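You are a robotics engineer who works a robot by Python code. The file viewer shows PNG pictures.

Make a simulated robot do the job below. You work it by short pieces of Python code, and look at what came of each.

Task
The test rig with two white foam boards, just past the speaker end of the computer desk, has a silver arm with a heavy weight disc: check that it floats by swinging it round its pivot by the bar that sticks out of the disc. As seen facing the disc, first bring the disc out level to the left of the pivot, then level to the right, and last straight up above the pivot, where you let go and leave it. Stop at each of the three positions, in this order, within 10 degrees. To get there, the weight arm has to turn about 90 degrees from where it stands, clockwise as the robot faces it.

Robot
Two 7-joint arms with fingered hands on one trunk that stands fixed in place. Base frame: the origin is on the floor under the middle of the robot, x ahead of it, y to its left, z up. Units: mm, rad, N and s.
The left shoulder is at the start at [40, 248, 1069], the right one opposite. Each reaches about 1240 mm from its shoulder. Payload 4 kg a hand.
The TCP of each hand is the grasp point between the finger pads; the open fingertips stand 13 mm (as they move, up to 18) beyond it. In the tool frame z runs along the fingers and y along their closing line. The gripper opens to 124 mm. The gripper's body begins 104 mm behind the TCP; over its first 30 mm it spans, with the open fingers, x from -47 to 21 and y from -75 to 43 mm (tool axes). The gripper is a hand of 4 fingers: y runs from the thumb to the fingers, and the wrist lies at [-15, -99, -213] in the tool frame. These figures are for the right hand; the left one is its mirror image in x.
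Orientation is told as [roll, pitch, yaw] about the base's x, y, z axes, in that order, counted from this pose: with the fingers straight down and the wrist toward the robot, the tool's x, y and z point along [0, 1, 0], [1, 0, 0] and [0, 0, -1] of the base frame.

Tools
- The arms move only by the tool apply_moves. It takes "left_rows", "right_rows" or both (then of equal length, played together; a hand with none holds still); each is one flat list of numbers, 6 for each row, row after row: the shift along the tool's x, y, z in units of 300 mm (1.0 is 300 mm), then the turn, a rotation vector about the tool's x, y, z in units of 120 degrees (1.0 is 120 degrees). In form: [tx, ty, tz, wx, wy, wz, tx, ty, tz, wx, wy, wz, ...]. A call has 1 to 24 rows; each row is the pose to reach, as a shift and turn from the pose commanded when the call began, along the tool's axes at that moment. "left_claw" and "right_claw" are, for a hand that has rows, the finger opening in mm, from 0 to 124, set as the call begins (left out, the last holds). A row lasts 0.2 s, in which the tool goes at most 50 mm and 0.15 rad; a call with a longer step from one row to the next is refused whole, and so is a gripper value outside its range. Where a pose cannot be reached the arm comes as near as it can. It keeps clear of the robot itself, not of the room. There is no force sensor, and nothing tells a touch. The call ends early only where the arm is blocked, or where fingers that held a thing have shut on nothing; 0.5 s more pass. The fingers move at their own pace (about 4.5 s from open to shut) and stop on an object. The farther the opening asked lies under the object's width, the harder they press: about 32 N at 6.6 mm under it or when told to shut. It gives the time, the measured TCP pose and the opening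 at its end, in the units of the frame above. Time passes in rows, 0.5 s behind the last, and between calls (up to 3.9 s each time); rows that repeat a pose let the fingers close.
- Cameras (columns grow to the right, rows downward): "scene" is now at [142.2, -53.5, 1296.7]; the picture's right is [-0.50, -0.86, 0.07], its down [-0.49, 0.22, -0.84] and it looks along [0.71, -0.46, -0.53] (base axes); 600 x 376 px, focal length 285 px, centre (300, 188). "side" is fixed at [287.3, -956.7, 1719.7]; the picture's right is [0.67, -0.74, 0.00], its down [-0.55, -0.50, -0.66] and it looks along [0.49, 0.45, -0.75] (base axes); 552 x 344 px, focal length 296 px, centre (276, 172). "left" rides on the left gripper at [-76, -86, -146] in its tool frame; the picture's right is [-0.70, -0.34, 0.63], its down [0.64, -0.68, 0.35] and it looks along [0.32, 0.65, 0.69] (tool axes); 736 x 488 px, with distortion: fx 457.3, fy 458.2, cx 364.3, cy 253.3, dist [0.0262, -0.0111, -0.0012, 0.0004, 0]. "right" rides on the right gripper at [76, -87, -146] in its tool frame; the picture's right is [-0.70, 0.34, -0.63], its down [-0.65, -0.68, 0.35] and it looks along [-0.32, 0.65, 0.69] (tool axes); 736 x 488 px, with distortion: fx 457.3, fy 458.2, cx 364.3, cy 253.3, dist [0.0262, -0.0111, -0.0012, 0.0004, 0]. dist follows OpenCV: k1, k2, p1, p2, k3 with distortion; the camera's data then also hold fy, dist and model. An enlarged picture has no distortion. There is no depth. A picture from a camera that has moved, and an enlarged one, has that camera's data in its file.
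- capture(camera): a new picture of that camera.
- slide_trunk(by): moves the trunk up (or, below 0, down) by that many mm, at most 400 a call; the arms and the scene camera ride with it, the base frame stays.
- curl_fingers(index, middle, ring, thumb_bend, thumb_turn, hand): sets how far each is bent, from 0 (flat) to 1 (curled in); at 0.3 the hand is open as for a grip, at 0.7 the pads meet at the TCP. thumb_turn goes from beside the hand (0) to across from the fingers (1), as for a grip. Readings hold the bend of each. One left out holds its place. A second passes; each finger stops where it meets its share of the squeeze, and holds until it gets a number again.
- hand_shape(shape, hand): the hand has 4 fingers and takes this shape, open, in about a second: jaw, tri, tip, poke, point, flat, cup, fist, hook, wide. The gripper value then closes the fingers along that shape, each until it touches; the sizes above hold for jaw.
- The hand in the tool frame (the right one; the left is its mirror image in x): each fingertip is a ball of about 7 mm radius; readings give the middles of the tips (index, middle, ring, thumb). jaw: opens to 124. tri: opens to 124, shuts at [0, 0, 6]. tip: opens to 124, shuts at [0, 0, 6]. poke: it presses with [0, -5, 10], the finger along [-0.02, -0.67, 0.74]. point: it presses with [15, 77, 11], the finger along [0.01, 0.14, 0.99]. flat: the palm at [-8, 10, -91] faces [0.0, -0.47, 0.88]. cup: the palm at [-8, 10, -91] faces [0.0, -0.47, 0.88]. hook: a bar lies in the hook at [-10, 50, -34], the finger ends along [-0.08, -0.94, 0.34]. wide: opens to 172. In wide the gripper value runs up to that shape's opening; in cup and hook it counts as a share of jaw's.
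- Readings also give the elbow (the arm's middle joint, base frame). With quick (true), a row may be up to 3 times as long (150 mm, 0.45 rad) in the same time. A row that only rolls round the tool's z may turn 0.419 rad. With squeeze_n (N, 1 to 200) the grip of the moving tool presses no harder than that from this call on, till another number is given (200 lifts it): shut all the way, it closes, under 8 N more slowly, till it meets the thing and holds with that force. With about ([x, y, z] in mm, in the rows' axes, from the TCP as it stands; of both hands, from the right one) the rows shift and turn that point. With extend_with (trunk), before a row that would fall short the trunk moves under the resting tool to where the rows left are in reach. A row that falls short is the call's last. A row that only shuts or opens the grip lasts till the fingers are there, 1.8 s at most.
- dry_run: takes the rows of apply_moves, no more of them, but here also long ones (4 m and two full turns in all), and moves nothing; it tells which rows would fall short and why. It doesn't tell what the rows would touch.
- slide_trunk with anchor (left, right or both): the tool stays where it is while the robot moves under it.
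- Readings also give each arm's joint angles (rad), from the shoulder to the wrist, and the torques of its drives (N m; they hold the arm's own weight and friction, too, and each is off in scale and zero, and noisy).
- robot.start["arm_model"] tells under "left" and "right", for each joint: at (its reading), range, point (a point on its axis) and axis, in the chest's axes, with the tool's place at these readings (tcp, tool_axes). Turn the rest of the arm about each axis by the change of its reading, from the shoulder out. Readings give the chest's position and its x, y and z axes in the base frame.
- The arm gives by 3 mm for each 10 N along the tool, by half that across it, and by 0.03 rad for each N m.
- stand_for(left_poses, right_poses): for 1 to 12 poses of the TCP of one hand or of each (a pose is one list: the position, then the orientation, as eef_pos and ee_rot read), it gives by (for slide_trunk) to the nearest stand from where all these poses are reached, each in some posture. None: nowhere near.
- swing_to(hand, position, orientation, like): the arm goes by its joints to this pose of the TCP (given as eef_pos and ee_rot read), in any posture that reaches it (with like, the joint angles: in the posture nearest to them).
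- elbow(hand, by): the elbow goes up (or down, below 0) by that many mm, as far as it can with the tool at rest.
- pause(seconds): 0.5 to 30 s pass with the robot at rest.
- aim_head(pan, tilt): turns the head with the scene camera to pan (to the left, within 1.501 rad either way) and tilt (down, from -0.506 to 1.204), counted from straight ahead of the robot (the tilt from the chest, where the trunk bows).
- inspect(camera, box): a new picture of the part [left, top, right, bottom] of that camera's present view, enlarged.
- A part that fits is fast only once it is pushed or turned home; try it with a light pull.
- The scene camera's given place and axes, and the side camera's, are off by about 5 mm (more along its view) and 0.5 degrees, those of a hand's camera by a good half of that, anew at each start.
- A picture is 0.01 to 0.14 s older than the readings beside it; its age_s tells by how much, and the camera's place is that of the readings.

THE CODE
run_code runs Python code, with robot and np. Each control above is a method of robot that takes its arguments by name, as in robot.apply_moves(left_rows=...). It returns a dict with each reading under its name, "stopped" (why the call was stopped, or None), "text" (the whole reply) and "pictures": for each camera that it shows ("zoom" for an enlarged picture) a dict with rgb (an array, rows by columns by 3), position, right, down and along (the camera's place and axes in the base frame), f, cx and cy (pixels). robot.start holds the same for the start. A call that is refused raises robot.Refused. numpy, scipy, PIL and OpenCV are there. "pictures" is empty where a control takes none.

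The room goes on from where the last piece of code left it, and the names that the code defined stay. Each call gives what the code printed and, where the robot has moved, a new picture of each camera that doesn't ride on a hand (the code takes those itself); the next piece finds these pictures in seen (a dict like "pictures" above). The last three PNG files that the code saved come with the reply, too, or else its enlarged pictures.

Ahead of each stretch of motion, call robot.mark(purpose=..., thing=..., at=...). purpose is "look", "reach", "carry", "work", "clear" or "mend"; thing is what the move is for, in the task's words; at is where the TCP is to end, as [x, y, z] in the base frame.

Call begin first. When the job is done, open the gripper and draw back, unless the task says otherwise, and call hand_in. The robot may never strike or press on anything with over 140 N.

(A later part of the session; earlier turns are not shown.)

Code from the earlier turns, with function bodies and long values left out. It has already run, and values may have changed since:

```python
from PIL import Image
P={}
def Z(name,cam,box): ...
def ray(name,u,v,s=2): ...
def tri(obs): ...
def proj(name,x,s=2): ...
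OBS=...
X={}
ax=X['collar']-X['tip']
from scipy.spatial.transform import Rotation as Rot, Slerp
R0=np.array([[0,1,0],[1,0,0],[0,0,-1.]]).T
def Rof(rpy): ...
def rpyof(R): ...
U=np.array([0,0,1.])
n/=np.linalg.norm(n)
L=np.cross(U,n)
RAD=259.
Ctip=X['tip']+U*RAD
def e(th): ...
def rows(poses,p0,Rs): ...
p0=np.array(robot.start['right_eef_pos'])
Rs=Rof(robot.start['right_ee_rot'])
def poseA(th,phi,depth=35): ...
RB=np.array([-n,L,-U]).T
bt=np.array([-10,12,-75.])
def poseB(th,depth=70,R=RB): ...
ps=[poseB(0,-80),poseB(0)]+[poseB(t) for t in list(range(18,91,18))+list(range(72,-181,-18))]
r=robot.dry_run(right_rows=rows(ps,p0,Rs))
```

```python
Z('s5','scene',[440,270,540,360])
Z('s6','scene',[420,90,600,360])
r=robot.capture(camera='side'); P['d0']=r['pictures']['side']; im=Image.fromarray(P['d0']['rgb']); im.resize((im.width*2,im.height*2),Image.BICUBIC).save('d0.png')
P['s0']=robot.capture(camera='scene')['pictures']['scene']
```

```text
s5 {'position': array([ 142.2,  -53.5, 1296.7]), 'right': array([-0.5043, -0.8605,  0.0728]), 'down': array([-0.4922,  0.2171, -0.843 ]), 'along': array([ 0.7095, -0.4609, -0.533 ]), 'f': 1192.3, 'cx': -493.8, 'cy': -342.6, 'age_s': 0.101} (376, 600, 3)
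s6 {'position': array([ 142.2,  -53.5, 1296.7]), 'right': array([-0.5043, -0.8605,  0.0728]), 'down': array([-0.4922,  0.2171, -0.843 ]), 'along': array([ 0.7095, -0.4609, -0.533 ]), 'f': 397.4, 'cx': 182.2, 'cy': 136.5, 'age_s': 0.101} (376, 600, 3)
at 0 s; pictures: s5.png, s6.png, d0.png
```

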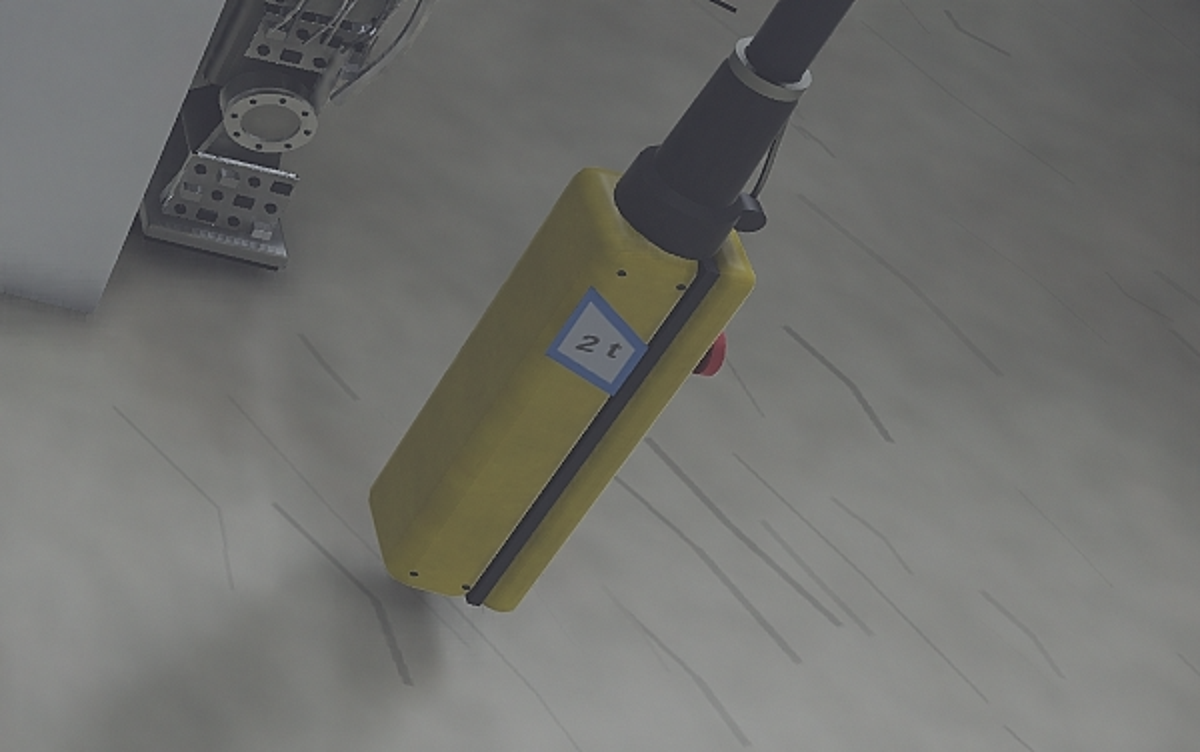

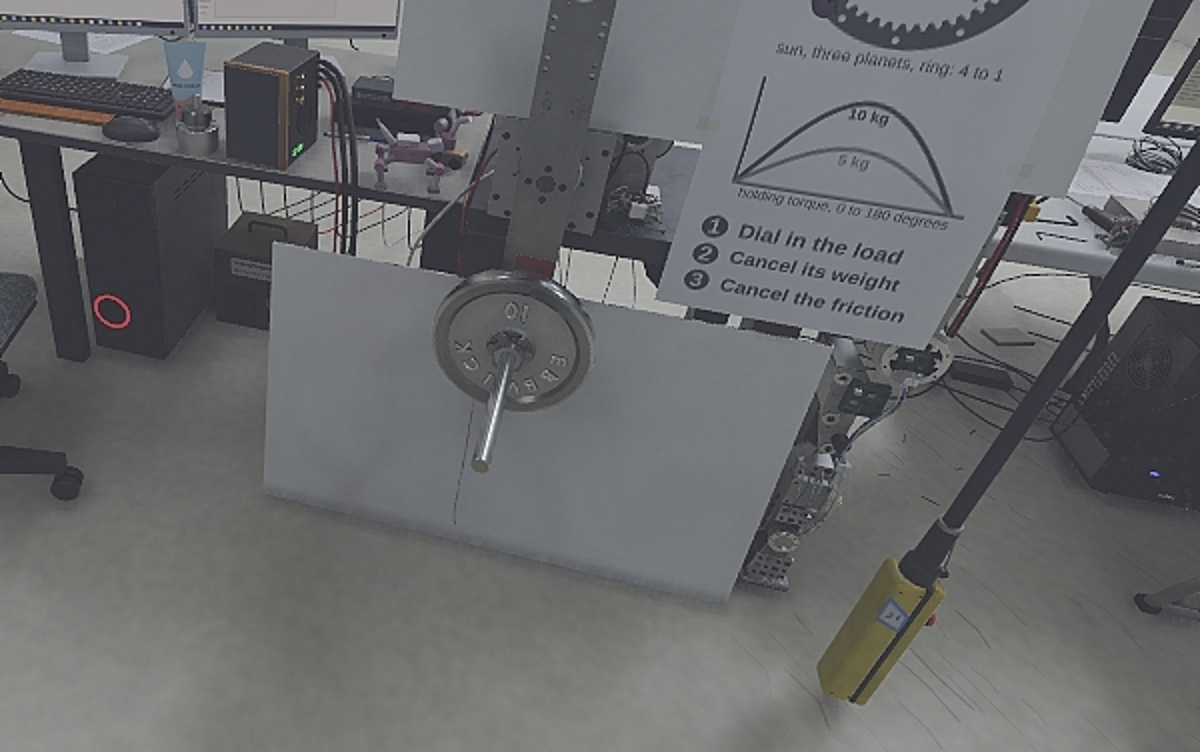

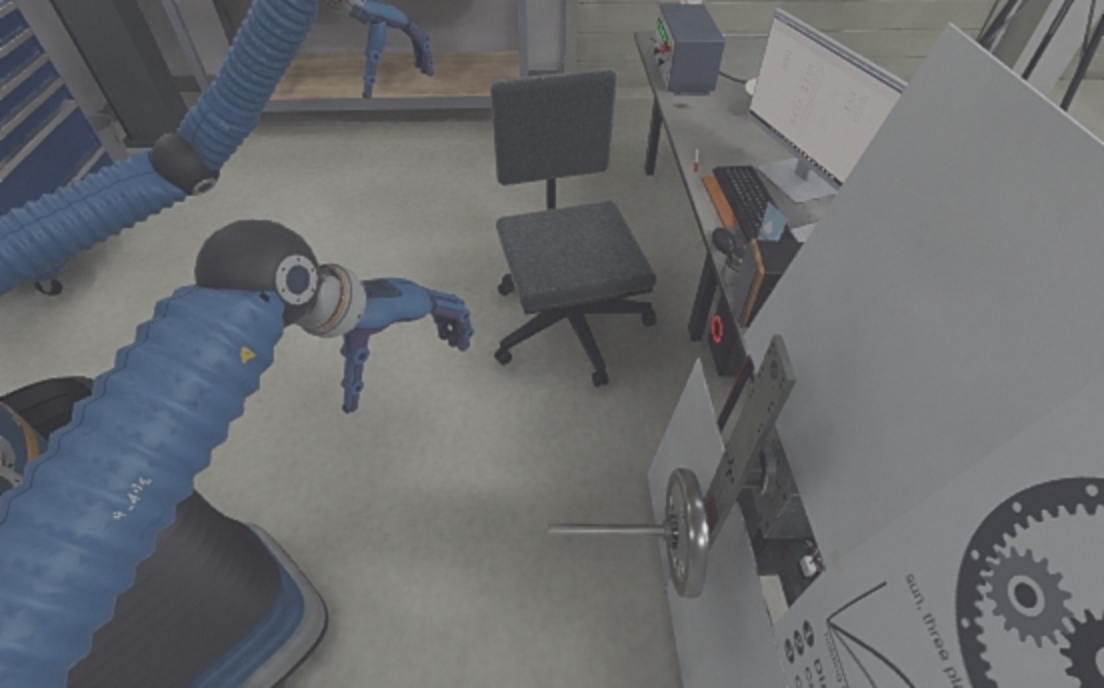

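```python
M=robot.start['arm_model']['right']
q_at=np.array(M['at']);PT=np.array(M['point']);AX=np.array(M['axis']);AX/=np.linalg.norm(AX,axis=1)[:,None];RG=np.array(M['range'])
cp=np.array(robot.start['chest position']);cR=np.array(robot.start['chest axes']).T
def fk(q,cp=cp,cR=cR):
    R=cR.copy();t=cp.copy();ps=[];as_=[]
    for i in range(7):
        p=R@PT[i]+t;a=R@AX[i];a/=np.linalg.norm(a);ps.append(p);as_.append(a)
        Q=Rot.from_rotvec(a*(q[i]-q_at[i])).as_matrix();R=Q@R;t=Q@(t-p)+p
    tcp=R@np.array(M['tcp'])+t;Rt=R@np.array(M['tool_axes']).T
    J=np.array([np.r_[np.cross(a,tcp-p)/1000,a] for p,a in zip(ps,as_)]).T
    return tcp,Rt,J,ps
print(fk(q_at)[:2])
def ik(q,p,R,k=0.0):
    q=q.copy()
    for it in range(8):
        t,Rt,J,_=fk(q);er=np.r_[(p-t)/1000,Rot.from_matrix(R@Rt.T).as_rotvec()]
        Ji=np.linalg.pinv(J);dq=Ji@er
        if it==0:
            s=(q-RG.mean(1))/(np.ptp(RG,axis=1)/2);dq+=(np.eye(7)-Ji@J)@(-k*s**5)
        q+=dq
    return q
def lin(a,b,N):
    sl=Slerp([0,1],Rot.from_matrix([a[1],b[1]]))
    return [(a[0]+(b[0]-a[0])*s,sl(s).as_matrix()) for s in np.arange(1,N+1)/N]
np.set_printoptions(suppress=True,linewidth=160)
for nm,f,pre in [('A90',lambda t:poseA(t,90),poseA(0,90,-60)),('A135',lambda t:poseA(t,135),poseA(0,135,-60)),('B',poseB,poseB(0,-80))]:
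  for k in [0.0,0.2]:
    q=q_at.copy()
    for p,R in lin((p0,Rs),pre,30)+lin(pre,f(0),4): q=ik(q,p,R,k)
    print(nm,k)
    for t in list(range(0,91,5))+list(range(85,-181,-5)):
        q=ik(q,*f(t),k)
        if t%45==0: print('  ',t,q.round(2),fk(q)[3][3].round(0),fk(q)[3][5].round(0))
```

```text
(array([ 485.27354, -537.89197, 1204.6515 ]), array([[-3.93680000e-04,  9.99984000e-01,  3.33896000e-03],
       [ 1.00002506e+00,  4.26390000e-04, -2.82129000e-03],
       [-2.84544000e-03,  3.33840000e-03, -1.00000912e+00]]))
A90 0.0
   0 [ 0.32  1.11 -0.84  1.68 -1.13 -0.84  0.72] [ 108. -703.  823.] [ 478. -531.  569.]
   45 [ 0.51  0.75 -0.75  1.49 -1.46 -1.05  1.28] [ 206. -584.  706.] [ 628. -396.  570.]
   90 [ 0.67  0.54 -0.61  1.51 -1.49 -1.3   1.64] [ 295. -500.  689.] [ 733. -301.  714.]
   45 [ 0.51  0.75 -0.75  1.49 -1.46 -1.05  1.28] [ 206. -584.  706.] [ 628. -396.  570.]
   0 [ 0.3   1.11 -0.82  1.68 -1.13 -0.83  0.72] [ 105. -702.  821.] [ 478. -531.  569.]
   -45 [ 0.23  1.59 -0.92  1.96 -0.51 -0.78 -0.01] [  64. -769. 1053.] [ 372. -628.  710.]
   -90 [ 0.05  2.07 -0.7   2.18  0.26 -0.9  -0.83] [  90. -717. 1293.] [ 371. -628.  912.]
   -135 [-0.25  2.67 -0.42  2.2   0.92 -1.05 -1.38] [ 246. -499. 1477.] [ 476. -534. 1055.]
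   -180 [-0.52  3.11 -0.29  2.    1.34 -1.29 -2.01] [ 388. -276. 1457.] [ 625. -399. 1057.]
A90 0.2
   0 [ 0.35  1.13 -0.88  1.68 -1.12 -0.86  0.73] [ 113. -706.  830.] [ 478. -531.  569.]
   45 [ 0.52  0.76 -0.79  1.49 -1.44 -1.07  1.28] [ 210. -588.  712.] [ 628. -396.  570.]
   90 [ 0.67  0.55 -0.61  1.51 -1.49 -1.3   1.64] [ 295. -501.  691.] [ 733. -301.  714.]
   45 [ 0.5   0.74 -0.74  1.49 -1.47 -1.04  1.28] [ 204. -582.  703.] [ 628. -396.  570.]
   0 [ 0.29  1.1  -0.8   1.68 -1.14 -0.83  0.71] [ 103. -701.  817.] [ 478. -531.  569.]
   -45 [ 0.21  1.59 -0.9   1.96 -0.51 -0.78 -0.01] [  65. -769. 1053.] [ 372. -628.  710.]
   -90 [ 0.04  2.08 -0.7   2.18  0.26 -0.89 -0.82] [  94. -714. 1296.] [ 371. -628.  912.]
   -135 [-0.15  2.46 -0.34  2.2   0.89 -1.24 -1.55] [ 188. -587. 1437.] [ 476. -534. 1055.]
   -180 [-0.46  2.59  0.08  2.    1.02 -1.8  -2.22] [ 325. -516. 1414.] [ 625. -399. 1057.]
A135 0.0
   0 [ 0.52  1.04 -1.16  1.51 -1.35 -1.38  1.57] [ 162. -681.  805.] [ 492. -519.  494.]
   45 [ 0.69  0.67 -0.99  1.3  -1.37 -1.61  1.97] [ 277. -548.  714.] [ 677. -352.  530.]
   90 [ 0.83  0.49 -0.76  1.37 -1.26 -1.79  2.28] [ 360. -472.  723.] [ 788. -252.  732.]
   45 [ 0.69  0.67 -1.    1.3  -1.37 -1.61  1.97] [ 278. -549.  715.] [ 677. -352.  530.]
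   0 [ 0.52  1.04 -1.15  1.51 -1.35 -1.38  1.57] [ 161. -681.  804.] [ 492. -519.  494.]
   -45 [ 0.45  1.54 -1.25  1.85 -1.16 -1.06  1.08] [  67. -767. 1023.] [ 342. -654.  644.]
   -90 [ 0.34  2.03 -1.03  2.15 -0.52 -0.67  0.26] [  20. -729. 1270.] [ 315. -678.  893.]
   -135 [-0.22  2.83 -0.64  2.23  0.24 -0.5  -0.14] [ 244. -428. 1514.] [ 427. -578. 1095.]
   -180 [-0.88  3.72 -1.05  2.01  0.59  0.11 -0.23] [ 438.   10. 1286.] [ 612. -411. 1131.]
A135 0.2
   0 [ 0.48  1.03 -1.1   1.51 -1.37 -1.36  1.57] [ 154. -679.  797.] [ 492. -519.  494.]
   45 [ 0.62  0.63 -0.87  1.3  -1.45 -1.55  1.96] [ 262. -534.  693.] [ 677. -352.  530.]
   90 [ 0.74  0.37 -0.52  1.37 -1.45 -1.64  2.24] [ 341. -421.  679.] [ 788. -252.  732.]
   45 [ 0.51  0.53 -0.61  1.3  -1.64 -1.4   1.96] [ 233. -494.  651.] [ 677. -352.  530.]
   0 [ 0.21  0.9  -0.64  1.51 -1.58 -1.14  1.55] [  92. -643.  732.] [ 492. -519.  494.]
   -45 [-0.15  1.52 -0.63  1.85 -1.17 -1.03  1.07] [  55. -767. 1014.] [ 342. -654.  644.]
   -90 [-0.16  2.24 -0.81  2.15 -0.66 -0.87  0.69] [ 156. -674. 1347.] [ 315. -678.  893.]
   -135 [-0.26  2.88 -0.67  2.23  0.14 -0.48  0.  ] [ 264. -404. 1513.] [ 427. -578. 1095.]
   -180 [-0.31  2.7  -0.03  2.01  1.27 -1.24 -1.66] [ 280. -471. 1475.] [ 612. -411. 1131.]
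B 0.0
   0 [ 0.65  1.11 -0.79  1.25  1.82 -0.81 -1.02] [ 188. -702.  858.] [ 639. -727.  692.]
   45 [ 0.95  0.91 -0.89  1.19  1.58 -0.92 -0.76] [ 302. -642.  848.] [ 775. -605.  768.]
   90 [ 1.19  0.88 -0.9   1.24  1.51 -1.12 -0.56] [ 358. -630.  910.] [ 831. -554.  951.]
   45 [ 0.95  0.91 -0.89  1.19  1.58 -0.92 -0.76] [ 302. -642.  848.] [ 775. -605.  768.]
   0 [ 0.65  1.11 -0.79  1.25  1.82 -0.81 -1.03] [ 188. -702.  858.] [ 639. -727.  692.]
   -45 [ 0.33  1.45 -0.65  1.39  2.24 -0.77 -1.3 ] [  85. -762.  990.] [ 503. -850.  768.]
   -90 [ 0.3   1.83 -0.73  1.51  2.67 -0.82 -1.48] [  50. -757. 1183.] [ 447. -901.  951.]
   -135 [ 0.22  2.   -0.45  1.56  2.67 -0.93 -1.24] [  59. -728. 1273.] [ 503. -850. 1134.]
   -180 [-0.21  2.16  0.03  1.51  2.75 -0.87 -1.06] [ 175. -680. 1329.] [ 639. -727. 1210.]
B 0.2
   0 [ 0.67  1.11 -0.81  1.25  1.83 -0.8  -1.03] [ 189. -703.  861.] [ 639. -727.  692.]
   45 [ 0.94  0.91 -0.87  1.19  1.57 -0.93 -0.76] [ 301. -640.  845.] [ 775. -605.  768.]
   90 [ 1.17  0.87 -0.87  1.24  1.49 -1.14 -0.56] [ 358. -628.  904.] [ 831. -554.  951.]
   45 [ 0.92  0.9  -0.84  1.19  1.55 -0.94 -0.76] [ 300. -638.  840.] [ 775. -605.  768.]
   0 [ 0.61  1.09 -0.71  1.25  1.77 -0.84 -1.02] [ 184. -697.  846.] [ 639. -727.  692.]
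   -45 [ 0.18  1.41 -0.46  1.39  2.17 -0.81 -1.26] [  77. -759.  973.] [ 503. -850.  768.]
   -90 [ 0.33  1.82 -0.75  1.51  2.65 -0.82 -1.46] [  47. -758. 1178.] [ 447. -901.  951.]
   -135 [ 0.58  1.78 -0.53  1.56  2.29 -1.09 -1.  ] [  31. -761. 1164.] [ 503. -850. 1134.]
   -180 [ 1.05  1.19 -0.35  1.51  1.63 -1.58 -0.54] [ 222. -727.  969.] [ 639. -727. 1210.]
at 0 s; pictures: none, as the robot has not moved
```

```python
from scipy.optimize import least_squares
def iksolve(p,R,q0,w=0.002):
    def f(q):
        t,Rt,J,_=fk(q);return np.r_[(p-t)/100,Rot.from_matrix(R@Rt.T).as_rotvec()*3,w*(q-q0)]
    s=least_squares(f,np.clip(q0,RG[:,0]+.01,RG[:,1]-.01),bounds=(RG[:,0],RG[:,1]));return s.x,np.linalg.norm(s.fun[:6])
def margin(q): return np.minimum(q-RG[:,0],RG[:,1]-q)
def sweep(q,f,k=0.1,show=False):
    qs=[q]
    for t in list(range(0,91,9))+list(range(81,-181,-9)):
        q=ik(q,*f(t),k);qs.append(q)
        if show and t%45==0: print('  ',t,q.round(2),fk(q)[3][3].round(0))
    qs=np.array(qs);return min(margin(x).min() for x in qs),np.abs(np.diff(qs,axis=0)).max(),qs
for phi in [60,90,120,180,-150,-120,-90,-60]:
    sols=[]
    for j5 in [-2,0,2]:
        for j6 in [-.8,.8]:
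            q,er=iksolve(*poseA(0,phi),np.array([0.1,0.6,0.,1.6,j5,j6,0]))
            if er<1e-2 and not any(np.abs(q-s).max()<0.6 for s in sols):
                sols.append(q);m,v,qs=sweep(q,lambda t:poseA(t,phi))
                print(phi,q.round(2),'margin %.2f step %.2f'%(m,v),'end',qs[-1].round(2),fk(qs[-1])[3][3].round(0))
for phi in [60,70,80,90,100,110,120]:
    ps=[poseA(0,phi,-60),poseA(0,phi)]+[poseA(t,phi) for t in list(range(18,109,18))+list(range(72,-199,-18))]
    print(phi,robot.dry_run(right_rows=rows(ps,p0,Rs))['text'].split('\n')[0])
```

```text
60 [ 0.13  1.01 -0.47  1.76 -0.55 -0.65 -0.35] margin -0.18 step 0.30 end [-0.52  2.74 -0.07  2.02  0.9  -1.88 -2.5 ] [ 365. -453. 1422.]
60 [ 0.21 -0.05  0.61  1.76 -2.61  0.63  0.5 ] margin -0.17 step 0.49 end [-0.52  2.74 -0.06  2.02  0.89 -1.89 -2.51] [ 365. -454. 1421.]
60 [-0.    0.65 -0.04  1.76  2.86  0.49  2.12] margin -1.13 step 0.25 end [-0.54  2.41  0.18  2.02  3.72  2.12  0.35] [ 318. -590. 1348.]
90 [-0.03  0.66 -0.06  1.68 -1.3  -0.33  0.39] margin -0.22 step 0.44 end [-0.84  2.05  0.82  2.    0.39 -2.23 -2.76] [ 274. -698. 1193.]
90 [-0.    0.38  0.2   1.68 -0.63 -0.05 -0.54] margin -0.22 step 0.25 end [-0.83  2.05  0.81  2.    0.4  -2.23 -2.75] [ 274. -697. 1196.]
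90 [ 0.01  0.34  0.24  1.68  0.35 -0.05 -1.57] margin -0.16 step 0.14 end [-0.68  2.14  0.6   2.    0.55 -2.17 -2.62] [ 281. -675. 1247.]
90 [ 0.17  1.04 -0.6   1.68  1.96  0.74 -2.48] margin -1.27 step 0.22 end [-1.39  3.83 -1.51  2.    2.86 -0.18 -2.86] [ 465.   55. 1080.]
120 [ 0.03  0.71 -0.22  1.57 -1.81 -0.71  1.34] margin -0.37 step 0.37 end [-0.97  1.97  1.1   2.    0.58 -2.12 -2.37] [ 258. -714. 1157.]
120 [ 0.28 -0.15  0.78  1.57 -1.18  0.6  -0.08] margin -0.35 step 0.33 end [-0.96  1.97  1.1   2.    0.58 -2.12 -2.37] [ 258. -714. 1158.]
120 [ 0.08  0.14  0.4   1.57 -0.26  0.34 -0.7 ] margin -0.10 step 0.21 end [-0.92  1.98  1.04  2.    0.61 -2.11 -2.35] [ 257. -712. 1168.]
120 [ 0.01  0.4   0.13  1.57  0.75  0.42 -1.49] margin 0.01 step 0.15 end [-0.65  2.09  0.69  2.    0.77 -2.   -2.2 ] [ 258. -690. 1241.]
180 [ 0.16  0.5  -0.2   1.36 -1.9  -1.25  2.21] margin -0.80 step 0.37 end [-1.24  1.79  1.58  2.08  0.77 -1.66 -1.68] [ 188. -748. 1097.]
180 [ 0.54 -0.3   1.1   1.36 -0.59  0.91  0.1 ] margin -0.75 step 0.35 end [-1.23  1.79  1.56  2.08  0.77 -1.66 -1.68] [ 188. -748. 1098.]
180 [ 0.27 -0.06  0.56  1.36  0.21  0.83 -0.4 ] margin -0.07 step 0.20 end [-1.01  1.8   1.31  2.08  0.8  -1.62 -1.64] [ 183. -747. 1122.]
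180 [ 0.15  0.29  0.09  1.36  0.92  1.04 -0.82] margin 0.23 step 0.21 end [-0.53  1.87  0.76  2.08  0.88 -1.51 -1.54] [ 174. -737. 1193.]
-150 [ 0.22  0.36 -0.09  1.32 -1.83 -1.36  2.56] margin -0.68 step 0.38 end [-1.34  1.69  1.69  2.13  0.75 -1.32 -1.31] [ 136. -761. 1081.]
-150 [ 0.37 -0.16  0.66  1.32  0.4   0.92 -0.16] margin -0.13 step 0.16 end [-0.84  1.7   1.15  2.13  0.76 -1.28 -1.26] [ 130. -760. 1111.]
-150 [ 0.23  0.17  0.16  1.32  1.04  1.17 -0.5 ] margin 0.15 step 0.31 end [-0.11  1.88  0.29  2.13  0.81 -1.1  -1.07] [ 118. -740. 1223.]
-120 [ 0.27  0.2   0.07  1.35 -1.72 -1.35  2.87] margin -0.29 step 0.34 end [-1.28  1.59  1.57  2.17  0.55 -0.97 -0.8 ] [  87. -768. 1075.]
-120 [ 0.48 -0.27  0.79  1.35  0.59  0.87  0.06] margin -0.20 step 0.21 end [-0.24  1.61  0.51  2.17  0.54 -0.95 -0.77] [  85. -767. 1092.]
-120 [ 0.29  0.04  0.28  1.35  1.21  1.18 -0.22] margin -0.95 step 0.50 end [-1.42  1.59  1.71  2.17  3.69  0.97 -3.95] [  87. -768. 1074.]
-90 [ 0.63 -0.4   1.01  1.43 -2.39 -0.69 -2.89] margin -0.37 step 0.21 end [-0.22  1.49  0.46  2.2  -3.04  0.79 -3.3 ] [  62. -768. 1034.]
-90 [ 1.38  0.78 -2.23  1.43 -2.71  2.01  1.05] margin -1.50 step 0.19 end [ 2.67  0.   -3.83  2.2  -3.52  1.3  -1.06] [ 365. -272. 1476.]
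-90 [ 0.61 -0.39  0.97  1.43  0.8   0.71  0.22] margin -0.28 step 0.16 end [ 0.34  0.94  0.25  2.2   0.36 -0.94 -0.94] [ 134. -674.  782.]
-90 [ 0.35 -0.09  0.42  1.43  1.41  1.08 -0.02] margin -0.34 step 0.27 end [-1.    1.54  1.19  2.2   3.21  0.79 -3.21] [  60. -769. 1063.]
-60 [ 1.19  0.93 -1.82  1.54 -2.86  1.84  1.27] margin -1.27 step 0.21 end [ 2.62  0.08 -3.75  2.19 -3.31  1.61 -0.76] [ 385. -313. 1455.]
-60 [ 0.59  0.84 -0.91  1.54 -0.24 -1.84 -2.3 ] margin -1.86 step 0.37 end [-0.17  2.36 -0.28  2.19 -0.47 -1.34 -4.69] [ 186. -621. 1403.]
-60 [ 0.44 -0.25  0.63  1.54  1.67  0.89  0.07] margin -0.02 step 0.19 end [-0.41  1.53  0.51  2.19  2.67  0.91 -2.43] [  66. -769. 1049.]
60 right hand would fall short: row 19, 20, 21, 22, 23, 24 (row 19: joint 3, 7 at its end (1 is at the shoulder); short by 6.0 mm and 0.436 rad; another posture of the arm reaches the last pose; with extend_with the robot looks for a place from which the rows are in reach)
70 right hand would fall short: row 20, 21, 22, 23, 24 (row 20: joint 3, 7 at its end (1 is at the shoulder); short by 6.0 mm and 0.454 rad; another posture of the arm reaches the last pose; with extend_with the robot looks for a place from which the rows are in reach)
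80 every row is in reach
90 right hand would fall short: row 21, 22, 23, 24 (row 21: joint 3, 7 at its end (1 is at the shoulder); short by 8.0 mm and 0.593 rad; another posture of the arm reaches the last pose; with extend_with the robot looks for a place from which the rows are in reach)
100 every row is in reach
110 every row is in reach
120 every row is in reach
at 0 s; pictures: scene, side
```

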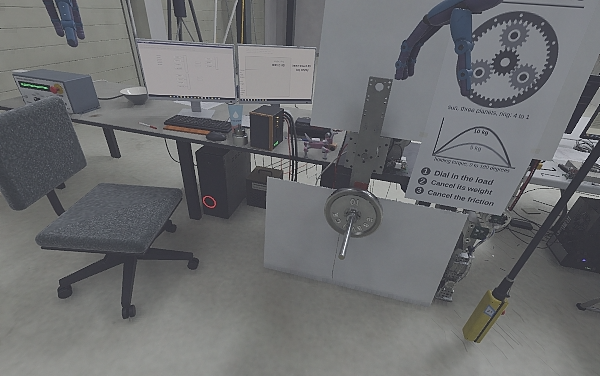

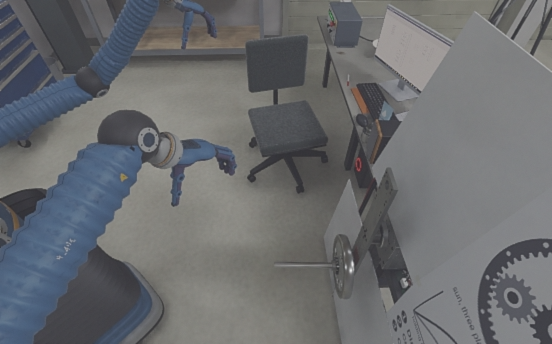

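```python
def onplane(name,u,v,pt,nrm,s=2):
    o,d=ray(name,u,v,s);return o+d*((pt-o)@nrm)/(d@nrm)
for nm,uv,x in [('knuckle',(483,132),14),('pip',(319,323),20),('dip',(280,442),18),('tip',(285,524),8),('tbase',(720,55),10),('tmcp',(708,325),16),('tip_',(720,509),12),('ttip',(735,630),0),('palm edge',(540,176),14),('palm edge2',(630,162),5)]:
    print(nm,(Rs.T@(onplane('s4',*uv,p0+Rs[:,0]*x,Rs[:,0])-p0)).round(0))
pl=np.array(robot.start['left_eef_pos'])
for nm,uv,x in [('knuckle',(592,130),14),('pip',(706,266),20),('dip',(732,358),18),('tip',(722,420),8),('tbase',(430,120),10),('tmcp',(413,325),16),('tip_',(391,461),12),('ttip',(369,547),0)]:
    print('L',nm,(Rs.T@(onplane('d5',*uv,pl-Rs[:,0]*x,Rs[:,0])-pl)).round(0))
bt=np.array([-10,5,-77.])
def RBp(psi): return Rot.from_rotvec(n*np.radians(psi)).as_matrix()@RB
for psi in [-60,-40,-20,0,20,40]:
    R=RBp(psi);q=q_at.copy()
    for p,Rr in lin((p0,Rs),poseB(0,70,R),30): q=ik(q,p,Rr,0.1)
    m,v,qs=sweep(q,lambda t:poseB(t,70,R))
    ps=[poseB(0,70,R)]+[poseB(t,70,R) for t in list(range(18,109,18))+list(range(72,-199,-18))]
    print(psi,'wrist dir (L,U)',(R@[-15,-99,-213]-R@bt)@np.array([L,U]).T,'margin %.2f step %.2f'%(m,v),'travel %.1f'%(np.abs(np.diff(qs,axis=0)).sum()+np.abs(q-q_at).sum()),robot.dry_run(right_rows=rows(ps,p0,Rs))['text'].split('\n')[0])
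    print('   ',qs.min(0).round(2),qs.max(0).round(2))
```

```text
knuckle [ 14.  28. -97.]
pip [ 20.  60. -50.]
dip [ 18.  65. -19.]
tip [ 8. 65.  3.]
tbase [  10.  -26. -116.]
tmcp [ 16. -49. -63.]
tip_ [ 12. -65. -26.]
ttip [ -0. -72.   0.]
palm edge [ 14.   8. -89.]
palm edge2 [  5.  -9. -94.]
L knuckle [-14.  31. -98.]
L pip [-20.  62. -51.]
L dip [-18.  68. -19.]
L tip [-8. 68.  4.]
L tbase [ -10.  -23. -114.]
L tmcp [-16. -47. -64.]
L tip_ [-12. -62. -27.]
L ttip [  0. -70.   2.]
-60 wrist dir (L,U) [ 65.77945491 158.06664199] margin -0.28 step 0.15 travel 14.1 right hand would fall short: row 1, 2, 3, 4, 5, 6, 7, 8, 9, 10, 11, 12, 13 (row 1: joint 1, 2 at its end (1 is at the shoulder); short by 43.0 mm and 0.07 rad; another posture of the arm reaches the last pose; with extend_with the robot looks for a place from which the rows are in reach)
    [-1.43  1.91 -0.05  0.8   1.64 -1.61 -0.69] [-0.21  2.69  0.67  1.57  2.12 -1.01 -0.51]
-40 wrist dir (L,U) [  7.75049283 171.03195567] margin -0.22 step 0.33 travel 15.6 every row is in reach
    [-1.37  1.67 -0.27  0.99  1.64 -1.45 -0.78] [ 0.1   2.57  0.68  1.58  2.22 -0.75 -0.57]
-20 wrist dir (L,U) [-51.21329307 163.36829133] margin 0.45 step 0.16 travel 14.1 every row is in reach
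    [-0.36  0.71 -0.73  1.11  1.13 -1.55 -1.02] [ 1.18  2.11  0.33  1.57  2.27 -0.95 -0.53]
0 wrist dir (L,U) [-104.  136.] margin 0.10 step 0.21 travel 15.6 every row is in reach
    [-0.25  0.83 -0.81  1.17  1.44 -1.17 -1.55] [ 1.14  2.06  0.18  1.57  2.76 -0.74 -0.57]
20 wrist dir (L,U) [-144.24277205   92.22810152] margin 0.21 step 0.28 travel 17.4 every row is in reach
    [-0.7   0.9  -0.93  1.15  1.83 -1.14 -1.65] [ 1.12  1.73  0.92  1.57  2.65 -0.69 -0.77]
40 wrist dir (L,U) [-167.087737     37.33213286] margin -0.23 step 0.25 travel 18.9 every row is in reach
    [-0.37  0.83 -0.9   1.06  2.37 -1.12 -2.06] [ 1.04  1.77  0.72  1.58  3.1  -0.57 -1.12]
at 0 s; pictures: scene, side
```

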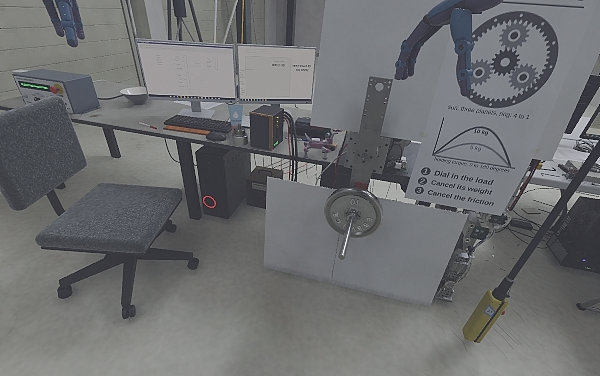

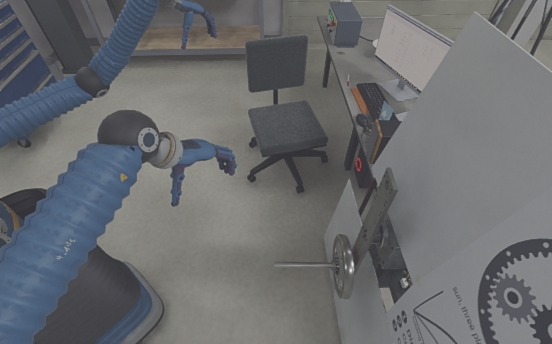

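```python
RG_=RBp(-10);bt=np.array([-10,4,-78.])
pg,_=poseB(0,80,RG_)
pre=pg-RG_[:,2]*90
def ease(N,r):
    v=np.minimum(np.minimum(np.arange(1,N+1),np.arange(N,0,-1))/(r+1.),1);return np.cumsum(v)/v.sum()
ctrl=pre-RG_[:,2]*220
sl=Slerp([0,1],Rot.from_matrix([Rs,RG_]))
path=[((1-s)**2*p0+2*s*(1-s)*ctrl+s*s*pre,sl(min(1,s*1.1)).as_matrix()) for s in ease(22,4)]
pp=np.array([p0]+[p for p,_ in path]);print(np.linalg.norm(np.diff(pp,axis=0),axis=1).round(0),pre,pg)
dr=robot.dry_run(right_rows=rows(path,p0,Rs))['text'];print(dr)
if dr.startswith('every') and np.linalg.norm(np.diff(pp,axis=0),axis=1).max()<50:
    robot.mark(purpose='reach',thing='the bar that sticks out of the disc',at=[float(v) for v in pg])
    r=robot.apply_moves(right_rows=rows(path,p0,Rs),squeeze_n=20);print(r['text'])
    cur=(pre,RG_)
    P['r3']=robot.capture(camera='right')['pictures']['right'];Image.fromarray(P['r3']['rgb']).save('r3.png')
    Z('s7','scene',[305,175,405,275]);Z('d7','side',[250,215,360,315])
```

```text
[11. 22. 32. 41. 50. 48. 46. 44. 42. 41. 39. 37. 35. 34. 32. 30. 29. 27. 21. 15. 10.  5.] [ 716.78437739 -650.41503674  566.17812028] [ 705.18504305 -660.88882921  477.54542251]
every row is in reach
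right fingertips at the last pose, as now bent (base frame): [[760.0, -602.0, 552.0], [771.0, -614.0, 552.0], [784.0, -626.0, 557.0], [665.0, -698.0, 580.0]]
at 0 s; pictures: scene, side
```

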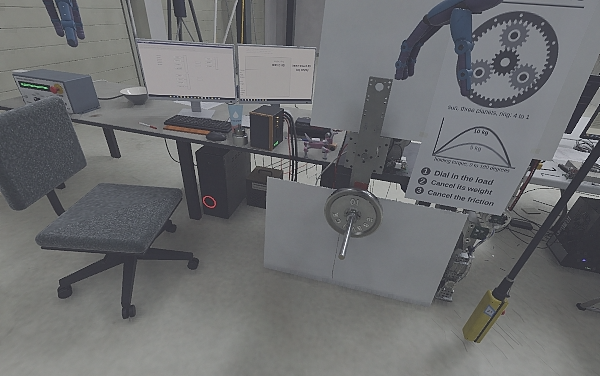

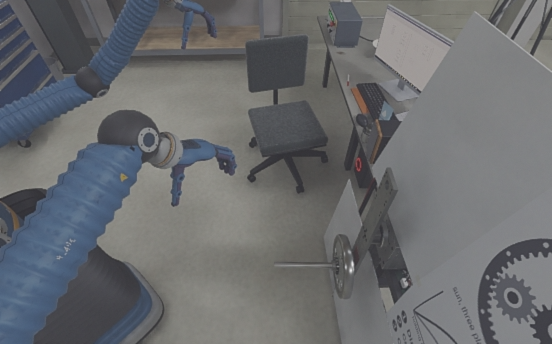

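```python
path=[((1-s)**2*p0+2*s*(1-s)*ctrl+s*s*pre,sl(min(1,s*1.1)).as_matrix()) for s in ease(24,4)]
dr=robot.dry_run(right_rows=rows(path,p0,Rs))['text'];print(dr)
if dr.startswith('every'):
    robot.mark(purpose='reach',thing='the bar that sticks out of the disc',at=[float(v) for v in pg])
    r=robot.apply_moves(right_rows=rows(path,p0,Rs),squeeze_n=20);print(r['text']);r_pre=r
    cur=(pre,RG_)
    P['r3']=robot.capture(camera='right')['pictures']['right'];Image.fromarray(P['r3']['rgb']).save('r3.png')
    Z('s7','scene',[305,175,405,275]);Z('d7','side',[250,215,360,315])
```

```text
every row is in reach
right fingertips at the last pose, as now bent (base frame): [[760.0, -602.0, 552.0], [771.0, -614.0, 552.0], [784.0, -626.0, 557.0], [665.0, -698.0, 580.0]]
time: 6.0
left_eef_pos: [908.6, -1.9, 1219.0]
left_ee_rot: [0.003, 0.002, 0.0]
left_finger_gap: 123.6
left_shape: jaw
left_bend: [0.3, 0.3, 0.3, 0.3, 0.98]
left_fingertips: [[-8.2, 68.4, 5.2], [8.9, 69.3, 4.2], [25.3, 70.2, -0.3], [-0.3, -68.4, 1.4]]
left_joint angles: [1.712, 0.056, -0.627, 1.161, 0.55, -1.906, 0.579]
left_joint torques: [46.3, -1.23, 8.03, 4.68, -0.27, 0.72, 0.51]
left_elbow: [559.5, 254.9, 1097.9]
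right_eef_pos: [714.3, -651.5, 567.3]
right_ee_rot: [-0.001, 0.177, 0.733]
right_finger_gap: 123.7
right_shape: jaw
right_bend: [0.3, 0.3, 0.3, 0.3, 0.98]
right_fingertips: [[7.7, 69.6, 5.6], [-9.0, 69.5, 4.2], [-26.1, 70.1, 0.2], [-0.2, -69.7, 1.1]]
right_joint angles: [-1.122, 2.093, 0.483, 1.365, 2.571, -0.515, -1.14]
right_joint torques: [22.68, 9.97, 17.77, -3.97, 0.35, 0.2, -0.25]
right_elbow: [311.3, -689.3, 1119.5]
right joints allow a turn about the tool's z of: [0.873, -0.175]
trunk travel left (down, up): [-232.0, 246.0]
chest position: [6.7, -3.8, 1072.5]
chest axes: [[0.9885, 0.0006, -0.1513], [0.0, 1.0, 0.0041], [0.1513, -0.004, 0.9885]]
head pan, tilt: [-0.536, 0.433]
s7 {'position': array([ 144.6,  -54. , 1296. ]), 'right': array([-0.5042, -0.8604,  0.0737]), 'down': array([-0.494 ,  0.2174, -0.8418]), 'along': array([ 0.7083, -0.4609, -0.5347]), 'f': 1073.1, 'cx': 93.2, 'cy': 48.9, 'age_s': 0.09} (376, 600, 3)
d7 {'position': array([ 287.3, -956.7, 1719.7]), 'right': array([ 0.6735, -0.7392,  0.    ]), 'down': array([-0.5526, -0.5035, -0.6642]), 'along': array([ 0.491 ,  0.4473, -0.7476]), 'f': 1016.7, 'cx': 176.2, 'cy': -147.9, 'age_s': 0.091} (344, 552, 3)
at 6 s; pictures: scene, side, r3.png, s7.png, d7.png
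```

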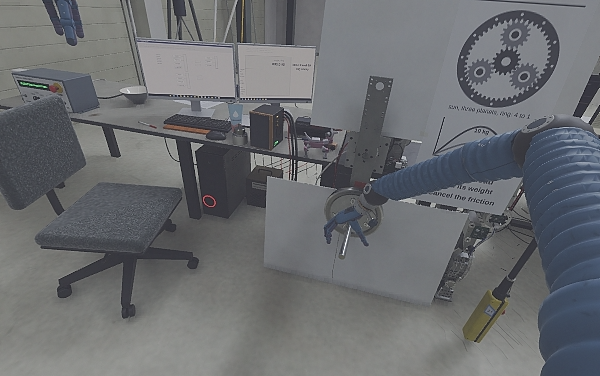

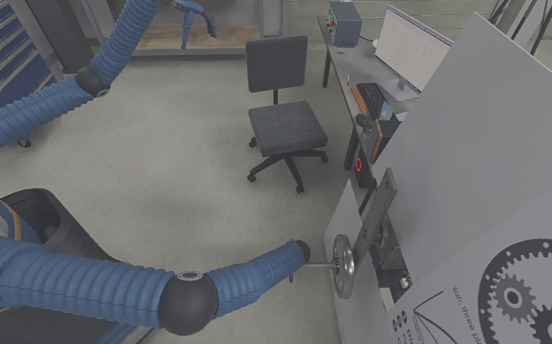

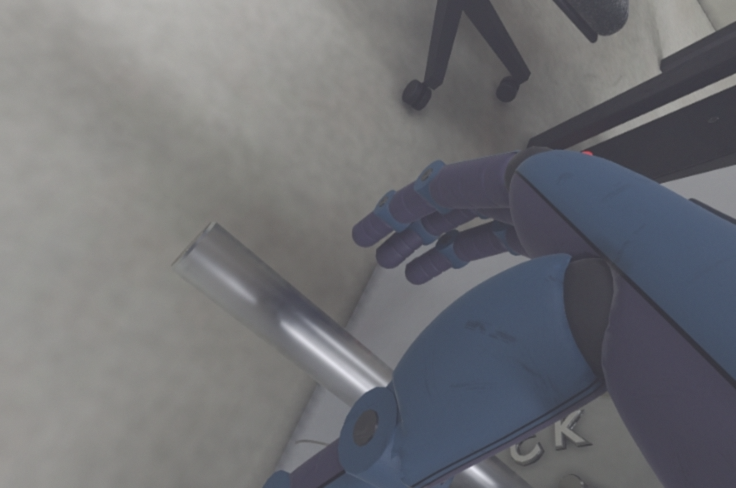

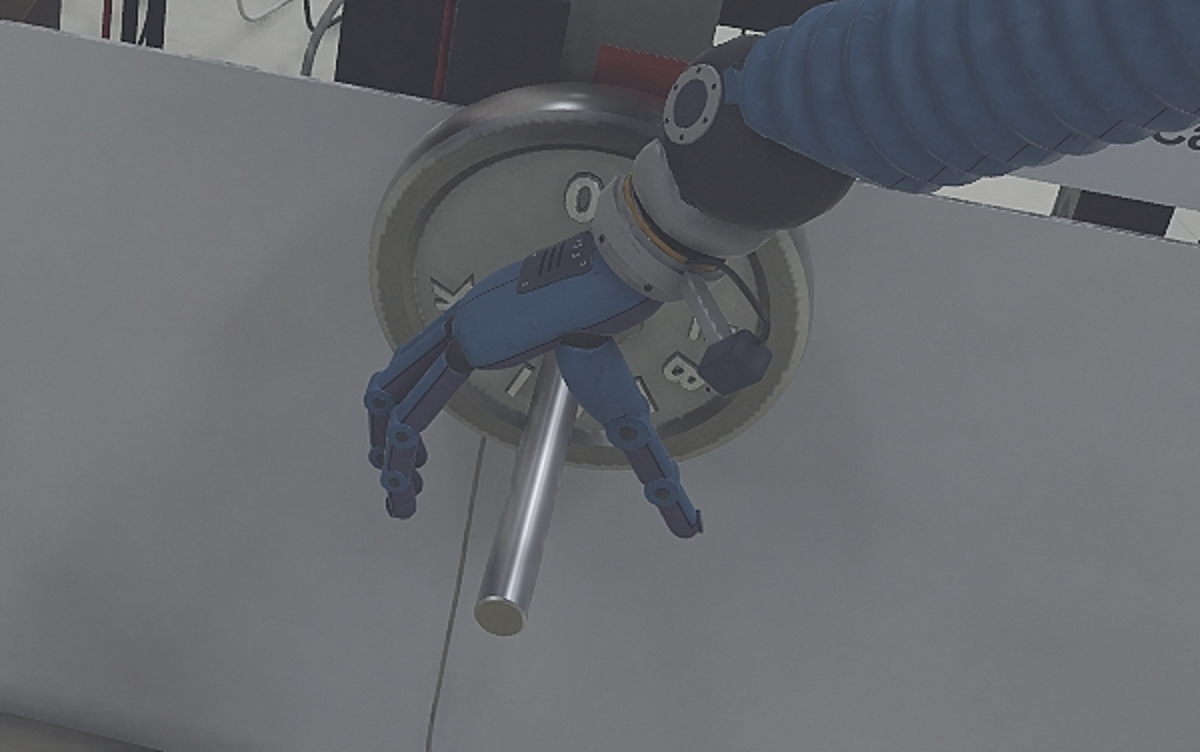

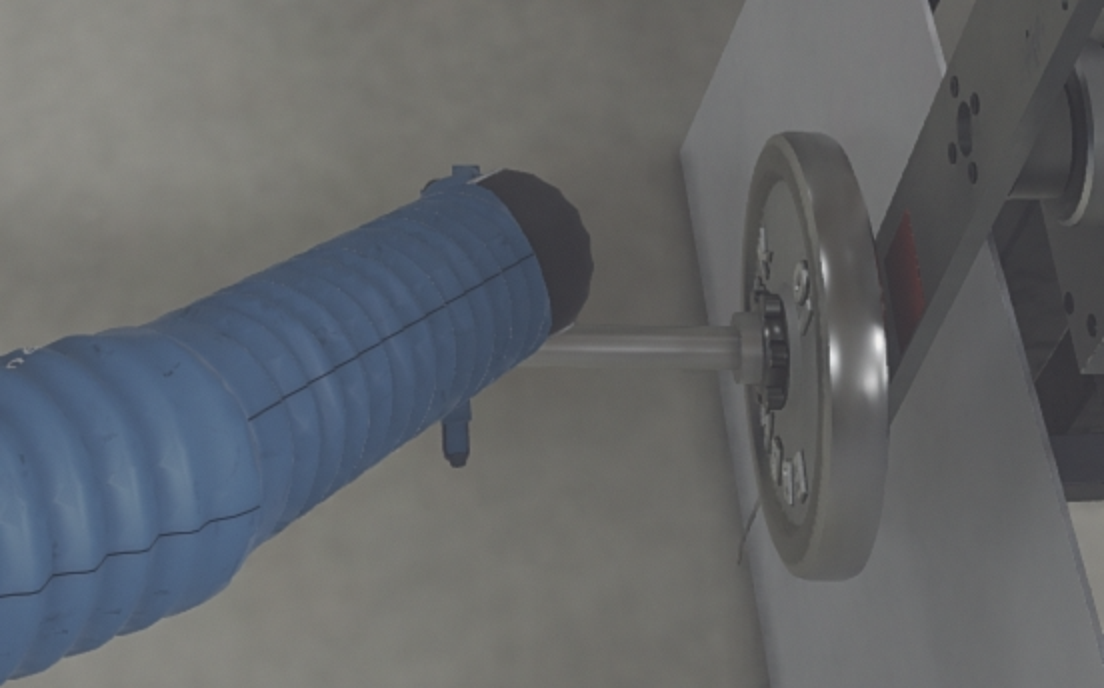

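```python
Z('r4','right',[140,190,400,410]);Z('r5','right',[400,380,640,488]);Z('r6','right',[330,140,540,300])
ps=[poseB(0,80,RG_)]+[poseB(t,80,RG_) for t in list(range(18,91,18))+list(range(72,-181,-18))]
print(robot.dry_run(right_rows=rows(ps,*cur))['text'])
print(proj('r4',X['tip']),proj('s7',X['tip']))
```

```text
r4 {'position': array([ 619. , -633.8,  728.5]), 'right': array([ 0.7947, -0.2189,  0.5662]), 'down': array([-0.1116, -0.9695, -0.2182]), 'along': array([ 0.5967,  0.1102, -0.7948]), 'f': 1015.0, 'cx': 576.0, 'cy': 139.9, 'age_s': 0.113} (486, 736, 3)
r5 {'position': array([ 619. , -633.8,  728.5]), 'right': array([ 0.7947, -0.2189,  0.5662]), 'down': array([-0.1116, -0.9695, -0.2182]), 'along': array([ 0.5967,  0.1102, -0.7948]), 'f': 1416.4, 'cx': -110.0, 'cy': -290.8, 'age_s': 0.113} (486, 736, 3)
r6 {'position': array([ 619. , -633.8,  728.5]), 'right': array([ 0.7947, -0.2189,  0.5662]), 'down': array([-0.1116, -0.9695, -0.2182]), 'along': array([ 0.5967,  0.1102, -0.7948]), 'f': 1395.6, 'cx': 153.3, 'cy': 344.0, 'age_s': 0.113} (486, 736, 3)
right hand would fall short: row 1, 2, 3, 4, 5, 8, 9, 10, 11, 12 (row 1: joint 1, 5 at its end (1 is at the shoulder); short by 60.0 mm and 0.0 rad; another posture of the arm reaches the last pose; with extend_with the robot looks for a place from which the rows are in reach)
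right fingertips at the last pose, as now bent (base frame): [[748.0, -611.0, 981.0], [759.0, -623.0, 981.0], [772.0, -635.0, 986.0], [653.0, -707.0, 1009.0]]
[389.33461618 243.59938247] [496.3984763  617.08987518]
at 6 s; pictures: scene, side, r4.png, r5.png, r6.png
```

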